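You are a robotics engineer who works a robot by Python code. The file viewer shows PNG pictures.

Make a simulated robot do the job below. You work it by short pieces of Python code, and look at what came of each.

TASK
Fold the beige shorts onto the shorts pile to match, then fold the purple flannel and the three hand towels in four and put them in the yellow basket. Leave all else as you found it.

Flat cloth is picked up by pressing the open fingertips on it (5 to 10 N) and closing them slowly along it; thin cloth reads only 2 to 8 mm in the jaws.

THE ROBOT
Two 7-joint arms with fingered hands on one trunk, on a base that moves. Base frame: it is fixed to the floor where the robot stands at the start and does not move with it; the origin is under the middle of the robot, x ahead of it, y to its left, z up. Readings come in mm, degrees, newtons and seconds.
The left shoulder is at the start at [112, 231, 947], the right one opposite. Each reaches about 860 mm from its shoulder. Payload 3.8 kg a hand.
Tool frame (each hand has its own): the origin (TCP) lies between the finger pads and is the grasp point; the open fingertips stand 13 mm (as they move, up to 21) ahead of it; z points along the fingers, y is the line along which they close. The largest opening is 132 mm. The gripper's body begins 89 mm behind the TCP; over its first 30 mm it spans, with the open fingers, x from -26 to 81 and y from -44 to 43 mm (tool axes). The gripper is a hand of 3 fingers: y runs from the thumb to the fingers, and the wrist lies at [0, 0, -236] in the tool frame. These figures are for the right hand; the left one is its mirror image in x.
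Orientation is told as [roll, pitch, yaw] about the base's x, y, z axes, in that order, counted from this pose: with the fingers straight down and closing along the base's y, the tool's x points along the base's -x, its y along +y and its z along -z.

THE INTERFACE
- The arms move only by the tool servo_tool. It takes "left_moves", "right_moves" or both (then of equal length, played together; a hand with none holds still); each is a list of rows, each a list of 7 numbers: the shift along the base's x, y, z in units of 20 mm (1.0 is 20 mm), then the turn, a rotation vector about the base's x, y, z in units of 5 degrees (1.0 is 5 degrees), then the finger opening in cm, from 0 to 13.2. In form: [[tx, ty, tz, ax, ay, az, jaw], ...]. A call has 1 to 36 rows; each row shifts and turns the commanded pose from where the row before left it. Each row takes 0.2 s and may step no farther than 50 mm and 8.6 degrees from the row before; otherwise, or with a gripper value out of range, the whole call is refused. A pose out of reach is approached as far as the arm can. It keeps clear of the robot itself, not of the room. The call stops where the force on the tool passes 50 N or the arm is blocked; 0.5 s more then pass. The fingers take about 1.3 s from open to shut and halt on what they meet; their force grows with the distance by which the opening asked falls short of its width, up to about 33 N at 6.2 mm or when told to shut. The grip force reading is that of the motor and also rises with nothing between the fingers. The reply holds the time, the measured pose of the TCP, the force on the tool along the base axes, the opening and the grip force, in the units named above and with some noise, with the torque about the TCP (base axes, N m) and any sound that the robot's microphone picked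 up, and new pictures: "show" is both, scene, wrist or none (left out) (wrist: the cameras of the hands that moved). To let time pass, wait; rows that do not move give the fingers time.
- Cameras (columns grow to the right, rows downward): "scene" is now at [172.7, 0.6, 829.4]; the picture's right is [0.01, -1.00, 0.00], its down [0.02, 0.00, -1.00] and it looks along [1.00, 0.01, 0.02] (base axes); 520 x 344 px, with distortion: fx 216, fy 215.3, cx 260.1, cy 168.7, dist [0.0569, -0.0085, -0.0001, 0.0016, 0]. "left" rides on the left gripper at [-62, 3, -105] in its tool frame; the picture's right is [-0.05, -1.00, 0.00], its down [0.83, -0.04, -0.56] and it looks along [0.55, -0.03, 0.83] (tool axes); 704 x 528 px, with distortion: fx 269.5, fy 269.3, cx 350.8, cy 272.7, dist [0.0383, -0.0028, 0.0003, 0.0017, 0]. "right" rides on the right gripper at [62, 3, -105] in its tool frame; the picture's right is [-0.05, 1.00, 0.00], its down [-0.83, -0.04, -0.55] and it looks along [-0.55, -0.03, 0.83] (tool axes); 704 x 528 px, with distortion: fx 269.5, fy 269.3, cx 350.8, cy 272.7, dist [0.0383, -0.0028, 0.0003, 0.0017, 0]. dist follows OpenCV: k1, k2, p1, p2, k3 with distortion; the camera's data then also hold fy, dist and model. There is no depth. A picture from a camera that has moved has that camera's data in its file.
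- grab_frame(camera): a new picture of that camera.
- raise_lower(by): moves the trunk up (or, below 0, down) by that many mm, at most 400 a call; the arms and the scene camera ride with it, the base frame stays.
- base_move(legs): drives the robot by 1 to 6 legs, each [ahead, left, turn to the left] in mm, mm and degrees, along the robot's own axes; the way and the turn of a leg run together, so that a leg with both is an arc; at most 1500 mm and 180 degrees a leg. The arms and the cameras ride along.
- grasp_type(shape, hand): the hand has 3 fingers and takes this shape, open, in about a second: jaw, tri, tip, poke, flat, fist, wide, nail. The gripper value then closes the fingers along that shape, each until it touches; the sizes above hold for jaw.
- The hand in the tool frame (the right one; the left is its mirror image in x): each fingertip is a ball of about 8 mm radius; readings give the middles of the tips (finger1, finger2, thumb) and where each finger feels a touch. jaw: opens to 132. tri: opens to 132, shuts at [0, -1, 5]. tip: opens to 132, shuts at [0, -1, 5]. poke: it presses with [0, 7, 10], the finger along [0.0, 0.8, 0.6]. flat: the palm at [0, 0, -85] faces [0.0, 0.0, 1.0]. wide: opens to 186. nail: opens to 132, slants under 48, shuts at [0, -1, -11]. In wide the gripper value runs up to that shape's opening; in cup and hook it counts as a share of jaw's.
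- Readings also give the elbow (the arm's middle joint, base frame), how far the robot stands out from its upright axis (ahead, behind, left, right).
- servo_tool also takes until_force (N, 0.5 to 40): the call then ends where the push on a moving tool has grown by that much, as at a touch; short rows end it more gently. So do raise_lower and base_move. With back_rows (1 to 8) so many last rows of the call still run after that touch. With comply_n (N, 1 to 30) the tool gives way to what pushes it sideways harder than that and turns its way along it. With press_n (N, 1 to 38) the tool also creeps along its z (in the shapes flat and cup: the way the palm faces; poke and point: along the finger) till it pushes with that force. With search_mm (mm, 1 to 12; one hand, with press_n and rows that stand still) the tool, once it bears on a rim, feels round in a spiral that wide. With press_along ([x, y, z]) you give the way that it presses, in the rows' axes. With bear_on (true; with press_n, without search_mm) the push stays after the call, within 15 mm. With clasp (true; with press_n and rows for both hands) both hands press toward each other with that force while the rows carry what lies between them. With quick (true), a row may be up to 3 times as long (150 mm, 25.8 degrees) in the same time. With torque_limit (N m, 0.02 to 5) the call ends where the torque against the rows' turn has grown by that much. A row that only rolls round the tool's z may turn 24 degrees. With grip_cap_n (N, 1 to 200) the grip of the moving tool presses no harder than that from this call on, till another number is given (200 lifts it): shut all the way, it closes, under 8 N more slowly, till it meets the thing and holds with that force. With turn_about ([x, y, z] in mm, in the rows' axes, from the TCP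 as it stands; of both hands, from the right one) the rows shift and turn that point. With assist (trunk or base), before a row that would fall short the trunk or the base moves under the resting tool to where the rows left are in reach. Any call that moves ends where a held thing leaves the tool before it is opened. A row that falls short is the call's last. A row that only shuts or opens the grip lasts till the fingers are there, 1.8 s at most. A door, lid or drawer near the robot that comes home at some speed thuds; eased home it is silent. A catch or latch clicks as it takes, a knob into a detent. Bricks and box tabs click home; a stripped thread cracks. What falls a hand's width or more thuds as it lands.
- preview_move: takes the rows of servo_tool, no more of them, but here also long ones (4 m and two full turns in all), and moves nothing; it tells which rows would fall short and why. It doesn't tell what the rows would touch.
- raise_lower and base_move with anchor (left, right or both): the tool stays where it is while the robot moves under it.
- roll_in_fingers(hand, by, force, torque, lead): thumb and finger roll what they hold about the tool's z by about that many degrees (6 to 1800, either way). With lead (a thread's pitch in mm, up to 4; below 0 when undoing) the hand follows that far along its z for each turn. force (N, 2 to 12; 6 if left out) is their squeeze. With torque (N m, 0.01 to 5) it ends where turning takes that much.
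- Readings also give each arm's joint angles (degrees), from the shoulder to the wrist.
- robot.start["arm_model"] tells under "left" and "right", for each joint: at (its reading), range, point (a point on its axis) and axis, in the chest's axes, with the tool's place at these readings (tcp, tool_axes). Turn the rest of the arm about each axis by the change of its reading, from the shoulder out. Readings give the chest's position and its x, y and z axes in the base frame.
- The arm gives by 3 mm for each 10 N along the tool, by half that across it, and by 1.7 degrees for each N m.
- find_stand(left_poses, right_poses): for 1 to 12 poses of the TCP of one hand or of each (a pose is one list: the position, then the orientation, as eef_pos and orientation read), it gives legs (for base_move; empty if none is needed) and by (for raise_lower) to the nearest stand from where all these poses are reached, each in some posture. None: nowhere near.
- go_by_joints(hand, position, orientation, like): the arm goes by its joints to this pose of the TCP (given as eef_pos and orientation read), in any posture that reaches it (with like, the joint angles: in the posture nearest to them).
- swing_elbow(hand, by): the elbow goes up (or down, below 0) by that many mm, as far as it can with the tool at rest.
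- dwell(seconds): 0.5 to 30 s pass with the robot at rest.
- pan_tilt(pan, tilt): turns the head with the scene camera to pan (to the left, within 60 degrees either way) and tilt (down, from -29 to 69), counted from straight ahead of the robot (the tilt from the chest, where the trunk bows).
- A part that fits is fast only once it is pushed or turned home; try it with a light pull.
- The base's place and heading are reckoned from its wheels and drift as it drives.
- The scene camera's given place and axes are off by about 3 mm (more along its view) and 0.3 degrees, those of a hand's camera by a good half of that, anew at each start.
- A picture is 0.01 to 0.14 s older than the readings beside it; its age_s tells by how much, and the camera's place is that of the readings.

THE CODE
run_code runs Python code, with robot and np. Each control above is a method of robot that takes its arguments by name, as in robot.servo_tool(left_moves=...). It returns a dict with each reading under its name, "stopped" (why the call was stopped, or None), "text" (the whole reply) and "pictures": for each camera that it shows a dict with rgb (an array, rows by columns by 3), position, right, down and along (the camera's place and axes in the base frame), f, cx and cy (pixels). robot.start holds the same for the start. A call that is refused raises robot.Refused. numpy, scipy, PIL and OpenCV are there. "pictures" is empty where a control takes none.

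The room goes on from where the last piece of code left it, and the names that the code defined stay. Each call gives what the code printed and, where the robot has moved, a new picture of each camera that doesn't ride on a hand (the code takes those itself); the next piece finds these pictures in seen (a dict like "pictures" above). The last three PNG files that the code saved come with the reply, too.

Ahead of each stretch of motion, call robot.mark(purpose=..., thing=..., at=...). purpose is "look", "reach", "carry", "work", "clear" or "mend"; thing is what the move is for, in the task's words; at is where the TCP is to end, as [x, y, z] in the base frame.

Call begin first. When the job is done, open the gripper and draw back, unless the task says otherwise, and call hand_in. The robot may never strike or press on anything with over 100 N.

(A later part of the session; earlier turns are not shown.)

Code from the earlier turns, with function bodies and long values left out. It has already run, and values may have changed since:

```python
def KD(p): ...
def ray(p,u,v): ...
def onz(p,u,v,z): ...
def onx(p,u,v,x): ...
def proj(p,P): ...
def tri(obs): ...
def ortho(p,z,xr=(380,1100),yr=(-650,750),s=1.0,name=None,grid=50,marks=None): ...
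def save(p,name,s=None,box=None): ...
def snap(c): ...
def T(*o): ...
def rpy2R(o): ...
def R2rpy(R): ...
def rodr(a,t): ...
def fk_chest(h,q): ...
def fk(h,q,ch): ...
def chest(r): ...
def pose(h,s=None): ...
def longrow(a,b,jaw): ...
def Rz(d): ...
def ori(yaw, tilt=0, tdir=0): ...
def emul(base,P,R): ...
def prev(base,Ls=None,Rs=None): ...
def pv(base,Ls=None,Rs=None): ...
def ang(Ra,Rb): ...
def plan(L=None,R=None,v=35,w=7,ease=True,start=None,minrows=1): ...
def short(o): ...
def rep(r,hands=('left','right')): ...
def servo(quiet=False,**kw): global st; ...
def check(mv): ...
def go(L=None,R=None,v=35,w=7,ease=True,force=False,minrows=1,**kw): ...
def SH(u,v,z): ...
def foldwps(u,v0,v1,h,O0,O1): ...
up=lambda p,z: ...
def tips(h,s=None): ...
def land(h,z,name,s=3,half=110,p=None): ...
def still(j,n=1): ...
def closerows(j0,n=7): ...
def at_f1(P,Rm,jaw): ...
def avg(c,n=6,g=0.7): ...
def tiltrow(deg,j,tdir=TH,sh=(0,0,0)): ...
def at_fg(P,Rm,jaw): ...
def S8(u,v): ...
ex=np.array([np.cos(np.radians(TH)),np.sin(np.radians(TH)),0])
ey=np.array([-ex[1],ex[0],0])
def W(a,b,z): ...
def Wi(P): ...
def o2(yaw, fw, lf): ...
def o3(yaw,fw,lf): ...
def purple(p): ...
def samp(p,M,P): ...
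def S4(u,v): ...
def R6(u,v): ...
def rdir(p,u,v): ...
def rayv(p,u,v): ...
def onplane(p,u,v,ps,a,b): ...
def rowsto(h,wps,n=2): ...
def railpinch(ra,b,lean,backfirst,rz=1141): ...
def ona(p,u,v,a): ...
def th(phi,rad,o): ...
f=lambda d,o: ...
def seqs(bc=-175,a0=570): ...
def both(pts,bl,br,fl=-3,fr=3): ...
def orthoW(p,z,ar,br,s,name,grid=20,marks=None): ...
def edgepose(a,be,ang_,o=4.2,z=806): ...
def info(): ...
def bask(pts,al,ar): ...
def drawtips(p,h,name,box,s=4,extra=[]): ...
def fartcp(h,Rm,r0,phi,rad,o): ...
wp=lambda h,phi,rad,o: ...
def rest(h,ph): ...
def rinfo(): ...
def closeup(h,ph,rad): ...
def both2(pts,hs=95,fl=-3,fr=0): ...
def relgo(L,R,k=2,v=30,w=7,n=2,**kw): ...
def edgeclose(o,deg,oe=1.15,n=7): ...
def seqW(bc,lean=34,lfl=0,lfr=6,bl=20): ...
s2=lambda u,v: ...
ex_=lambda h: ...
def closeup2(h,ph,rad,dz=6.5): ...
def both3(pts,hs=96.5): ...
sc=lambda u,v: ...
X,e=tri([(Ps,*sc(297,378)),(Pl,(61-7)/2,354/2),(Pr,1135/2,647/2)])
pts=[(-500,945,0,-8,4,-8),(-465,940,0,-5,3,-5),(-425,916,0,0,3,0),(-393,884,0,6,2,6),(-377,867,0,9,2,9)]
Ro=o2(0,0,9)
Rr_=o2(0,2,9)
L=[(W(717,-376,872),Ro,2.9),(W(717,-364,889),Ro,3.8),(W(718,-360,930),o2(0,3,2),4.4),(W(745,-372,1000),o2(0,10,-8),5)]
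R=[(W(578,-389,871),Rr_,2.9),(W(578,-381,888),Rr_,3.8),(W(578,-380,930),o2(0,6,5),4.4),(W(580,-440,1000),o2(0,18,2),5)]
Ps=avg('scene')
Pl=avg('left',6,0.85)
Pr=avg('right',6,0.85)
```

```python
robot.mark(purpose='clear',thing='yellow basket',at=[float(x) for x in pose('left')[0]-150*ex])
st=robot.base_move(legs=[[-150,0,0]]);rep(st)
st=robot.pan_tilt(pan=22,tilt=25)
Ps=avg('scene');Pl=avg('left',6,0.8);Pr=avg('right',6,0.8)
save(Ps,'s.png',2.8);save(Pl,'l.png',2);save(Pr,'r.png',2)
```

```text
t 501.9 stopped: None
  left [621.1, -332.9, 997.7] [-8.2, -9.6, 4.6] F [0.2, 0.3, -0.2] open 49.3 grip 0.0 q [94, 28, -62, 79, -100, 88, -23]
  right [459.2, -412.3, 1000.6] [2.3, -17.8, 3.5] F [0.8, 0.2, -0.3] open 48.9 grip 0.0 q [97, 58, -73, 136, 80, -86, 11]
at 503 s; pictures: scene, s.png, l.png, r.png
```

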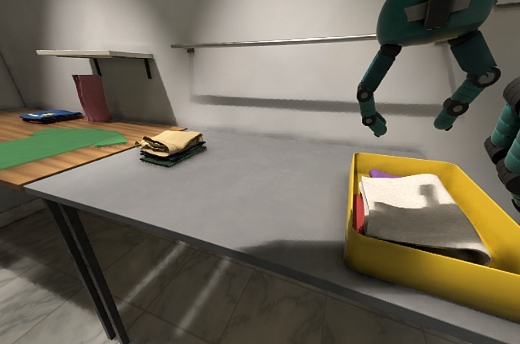

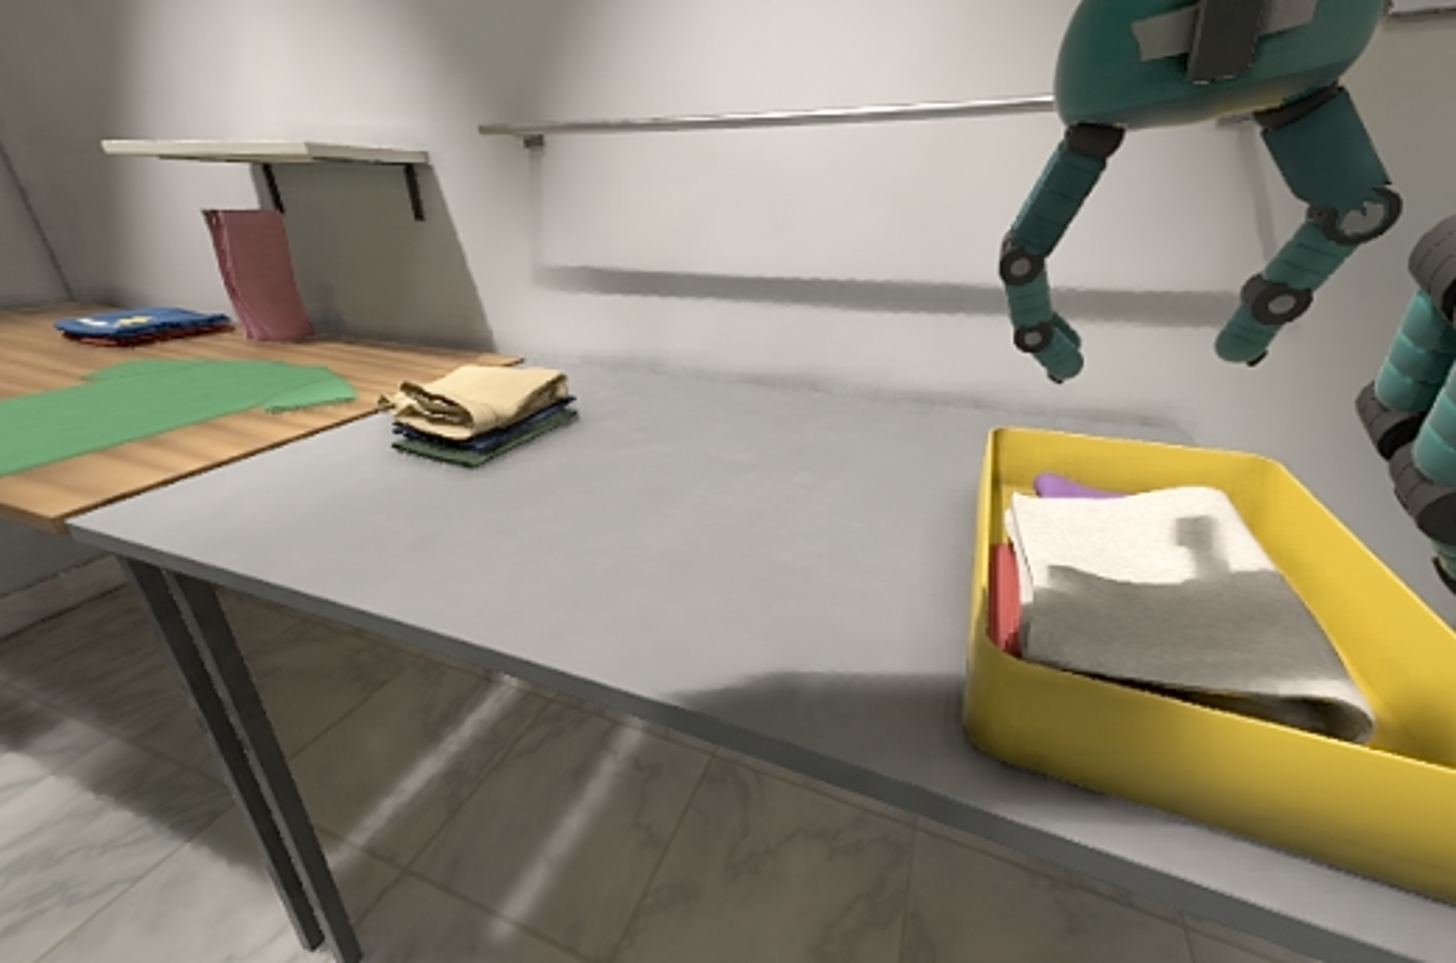

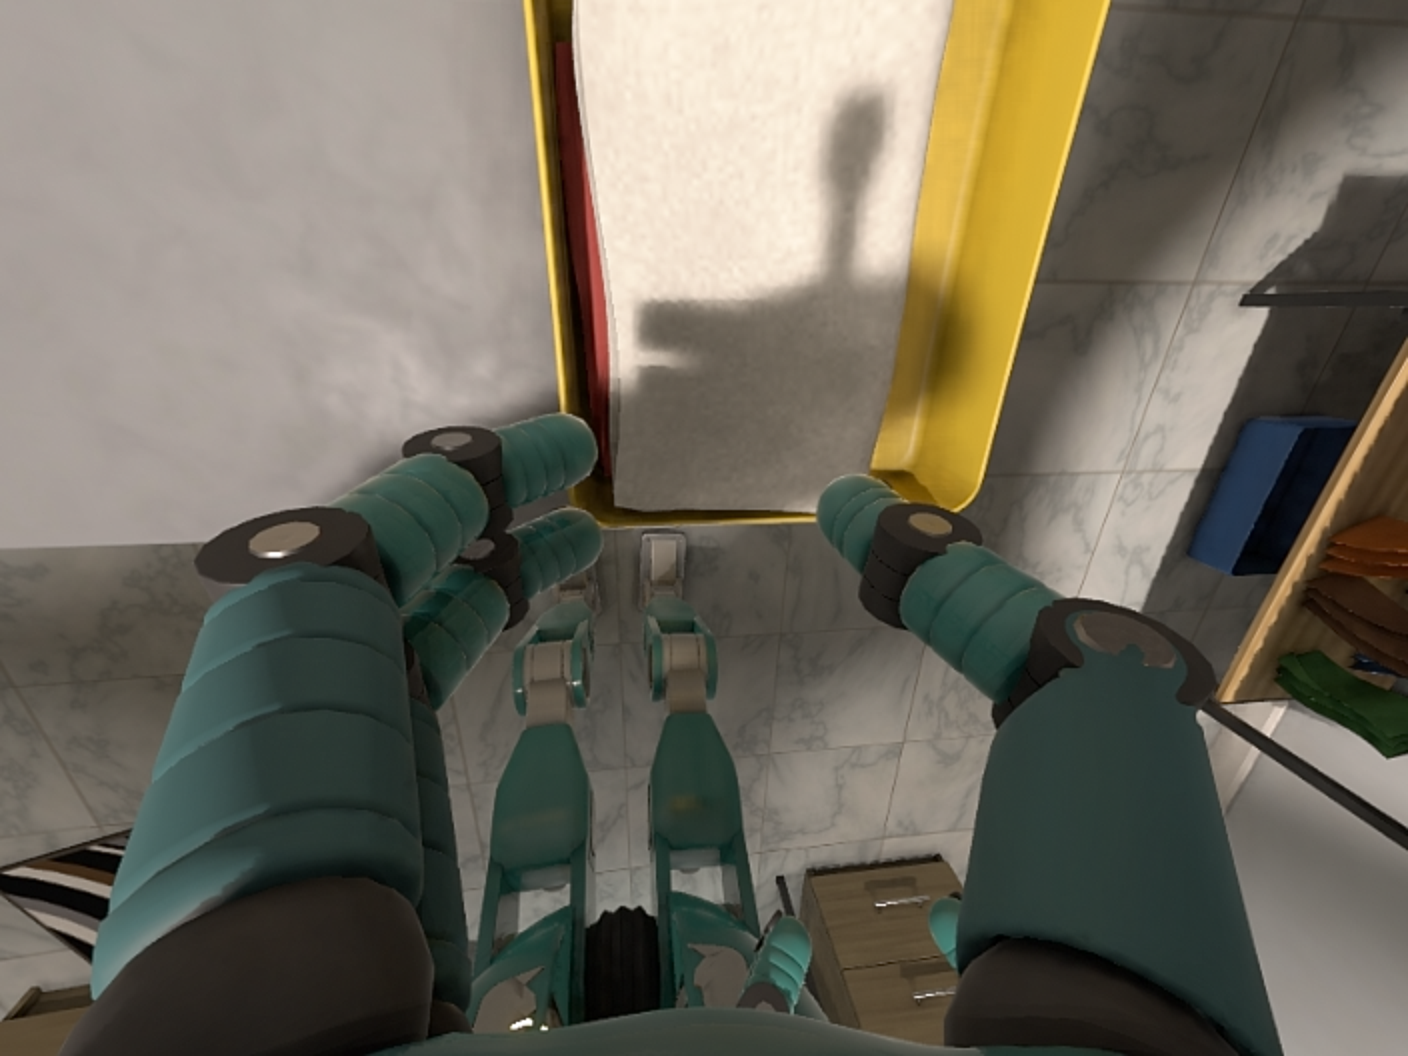

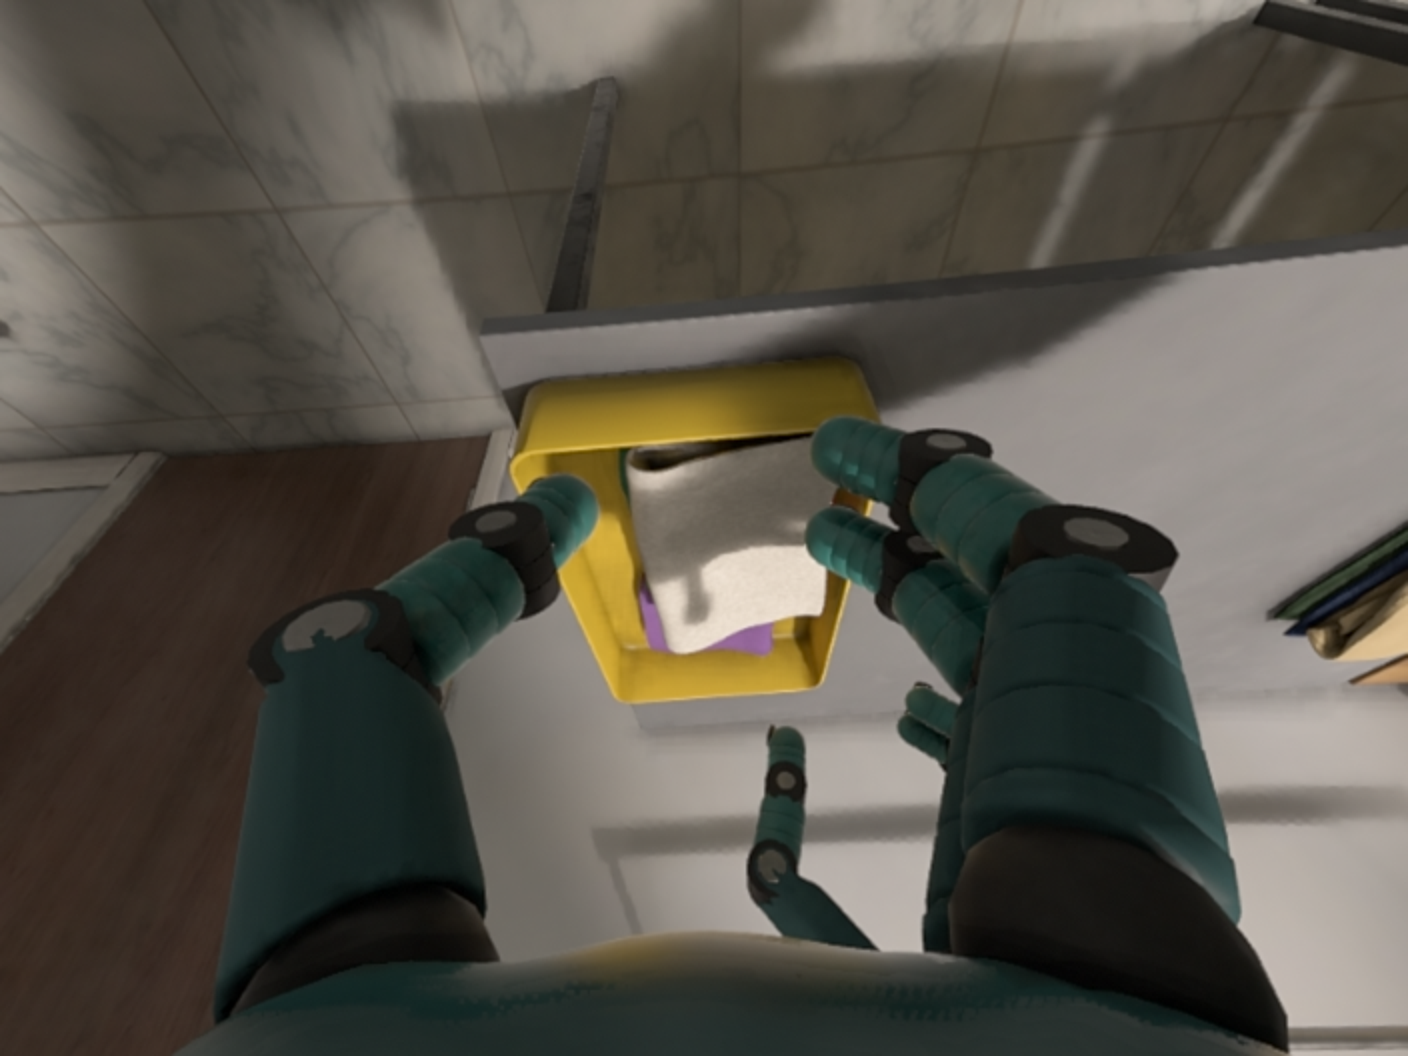

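Request:
hand_in()

```text
Handed in.
```

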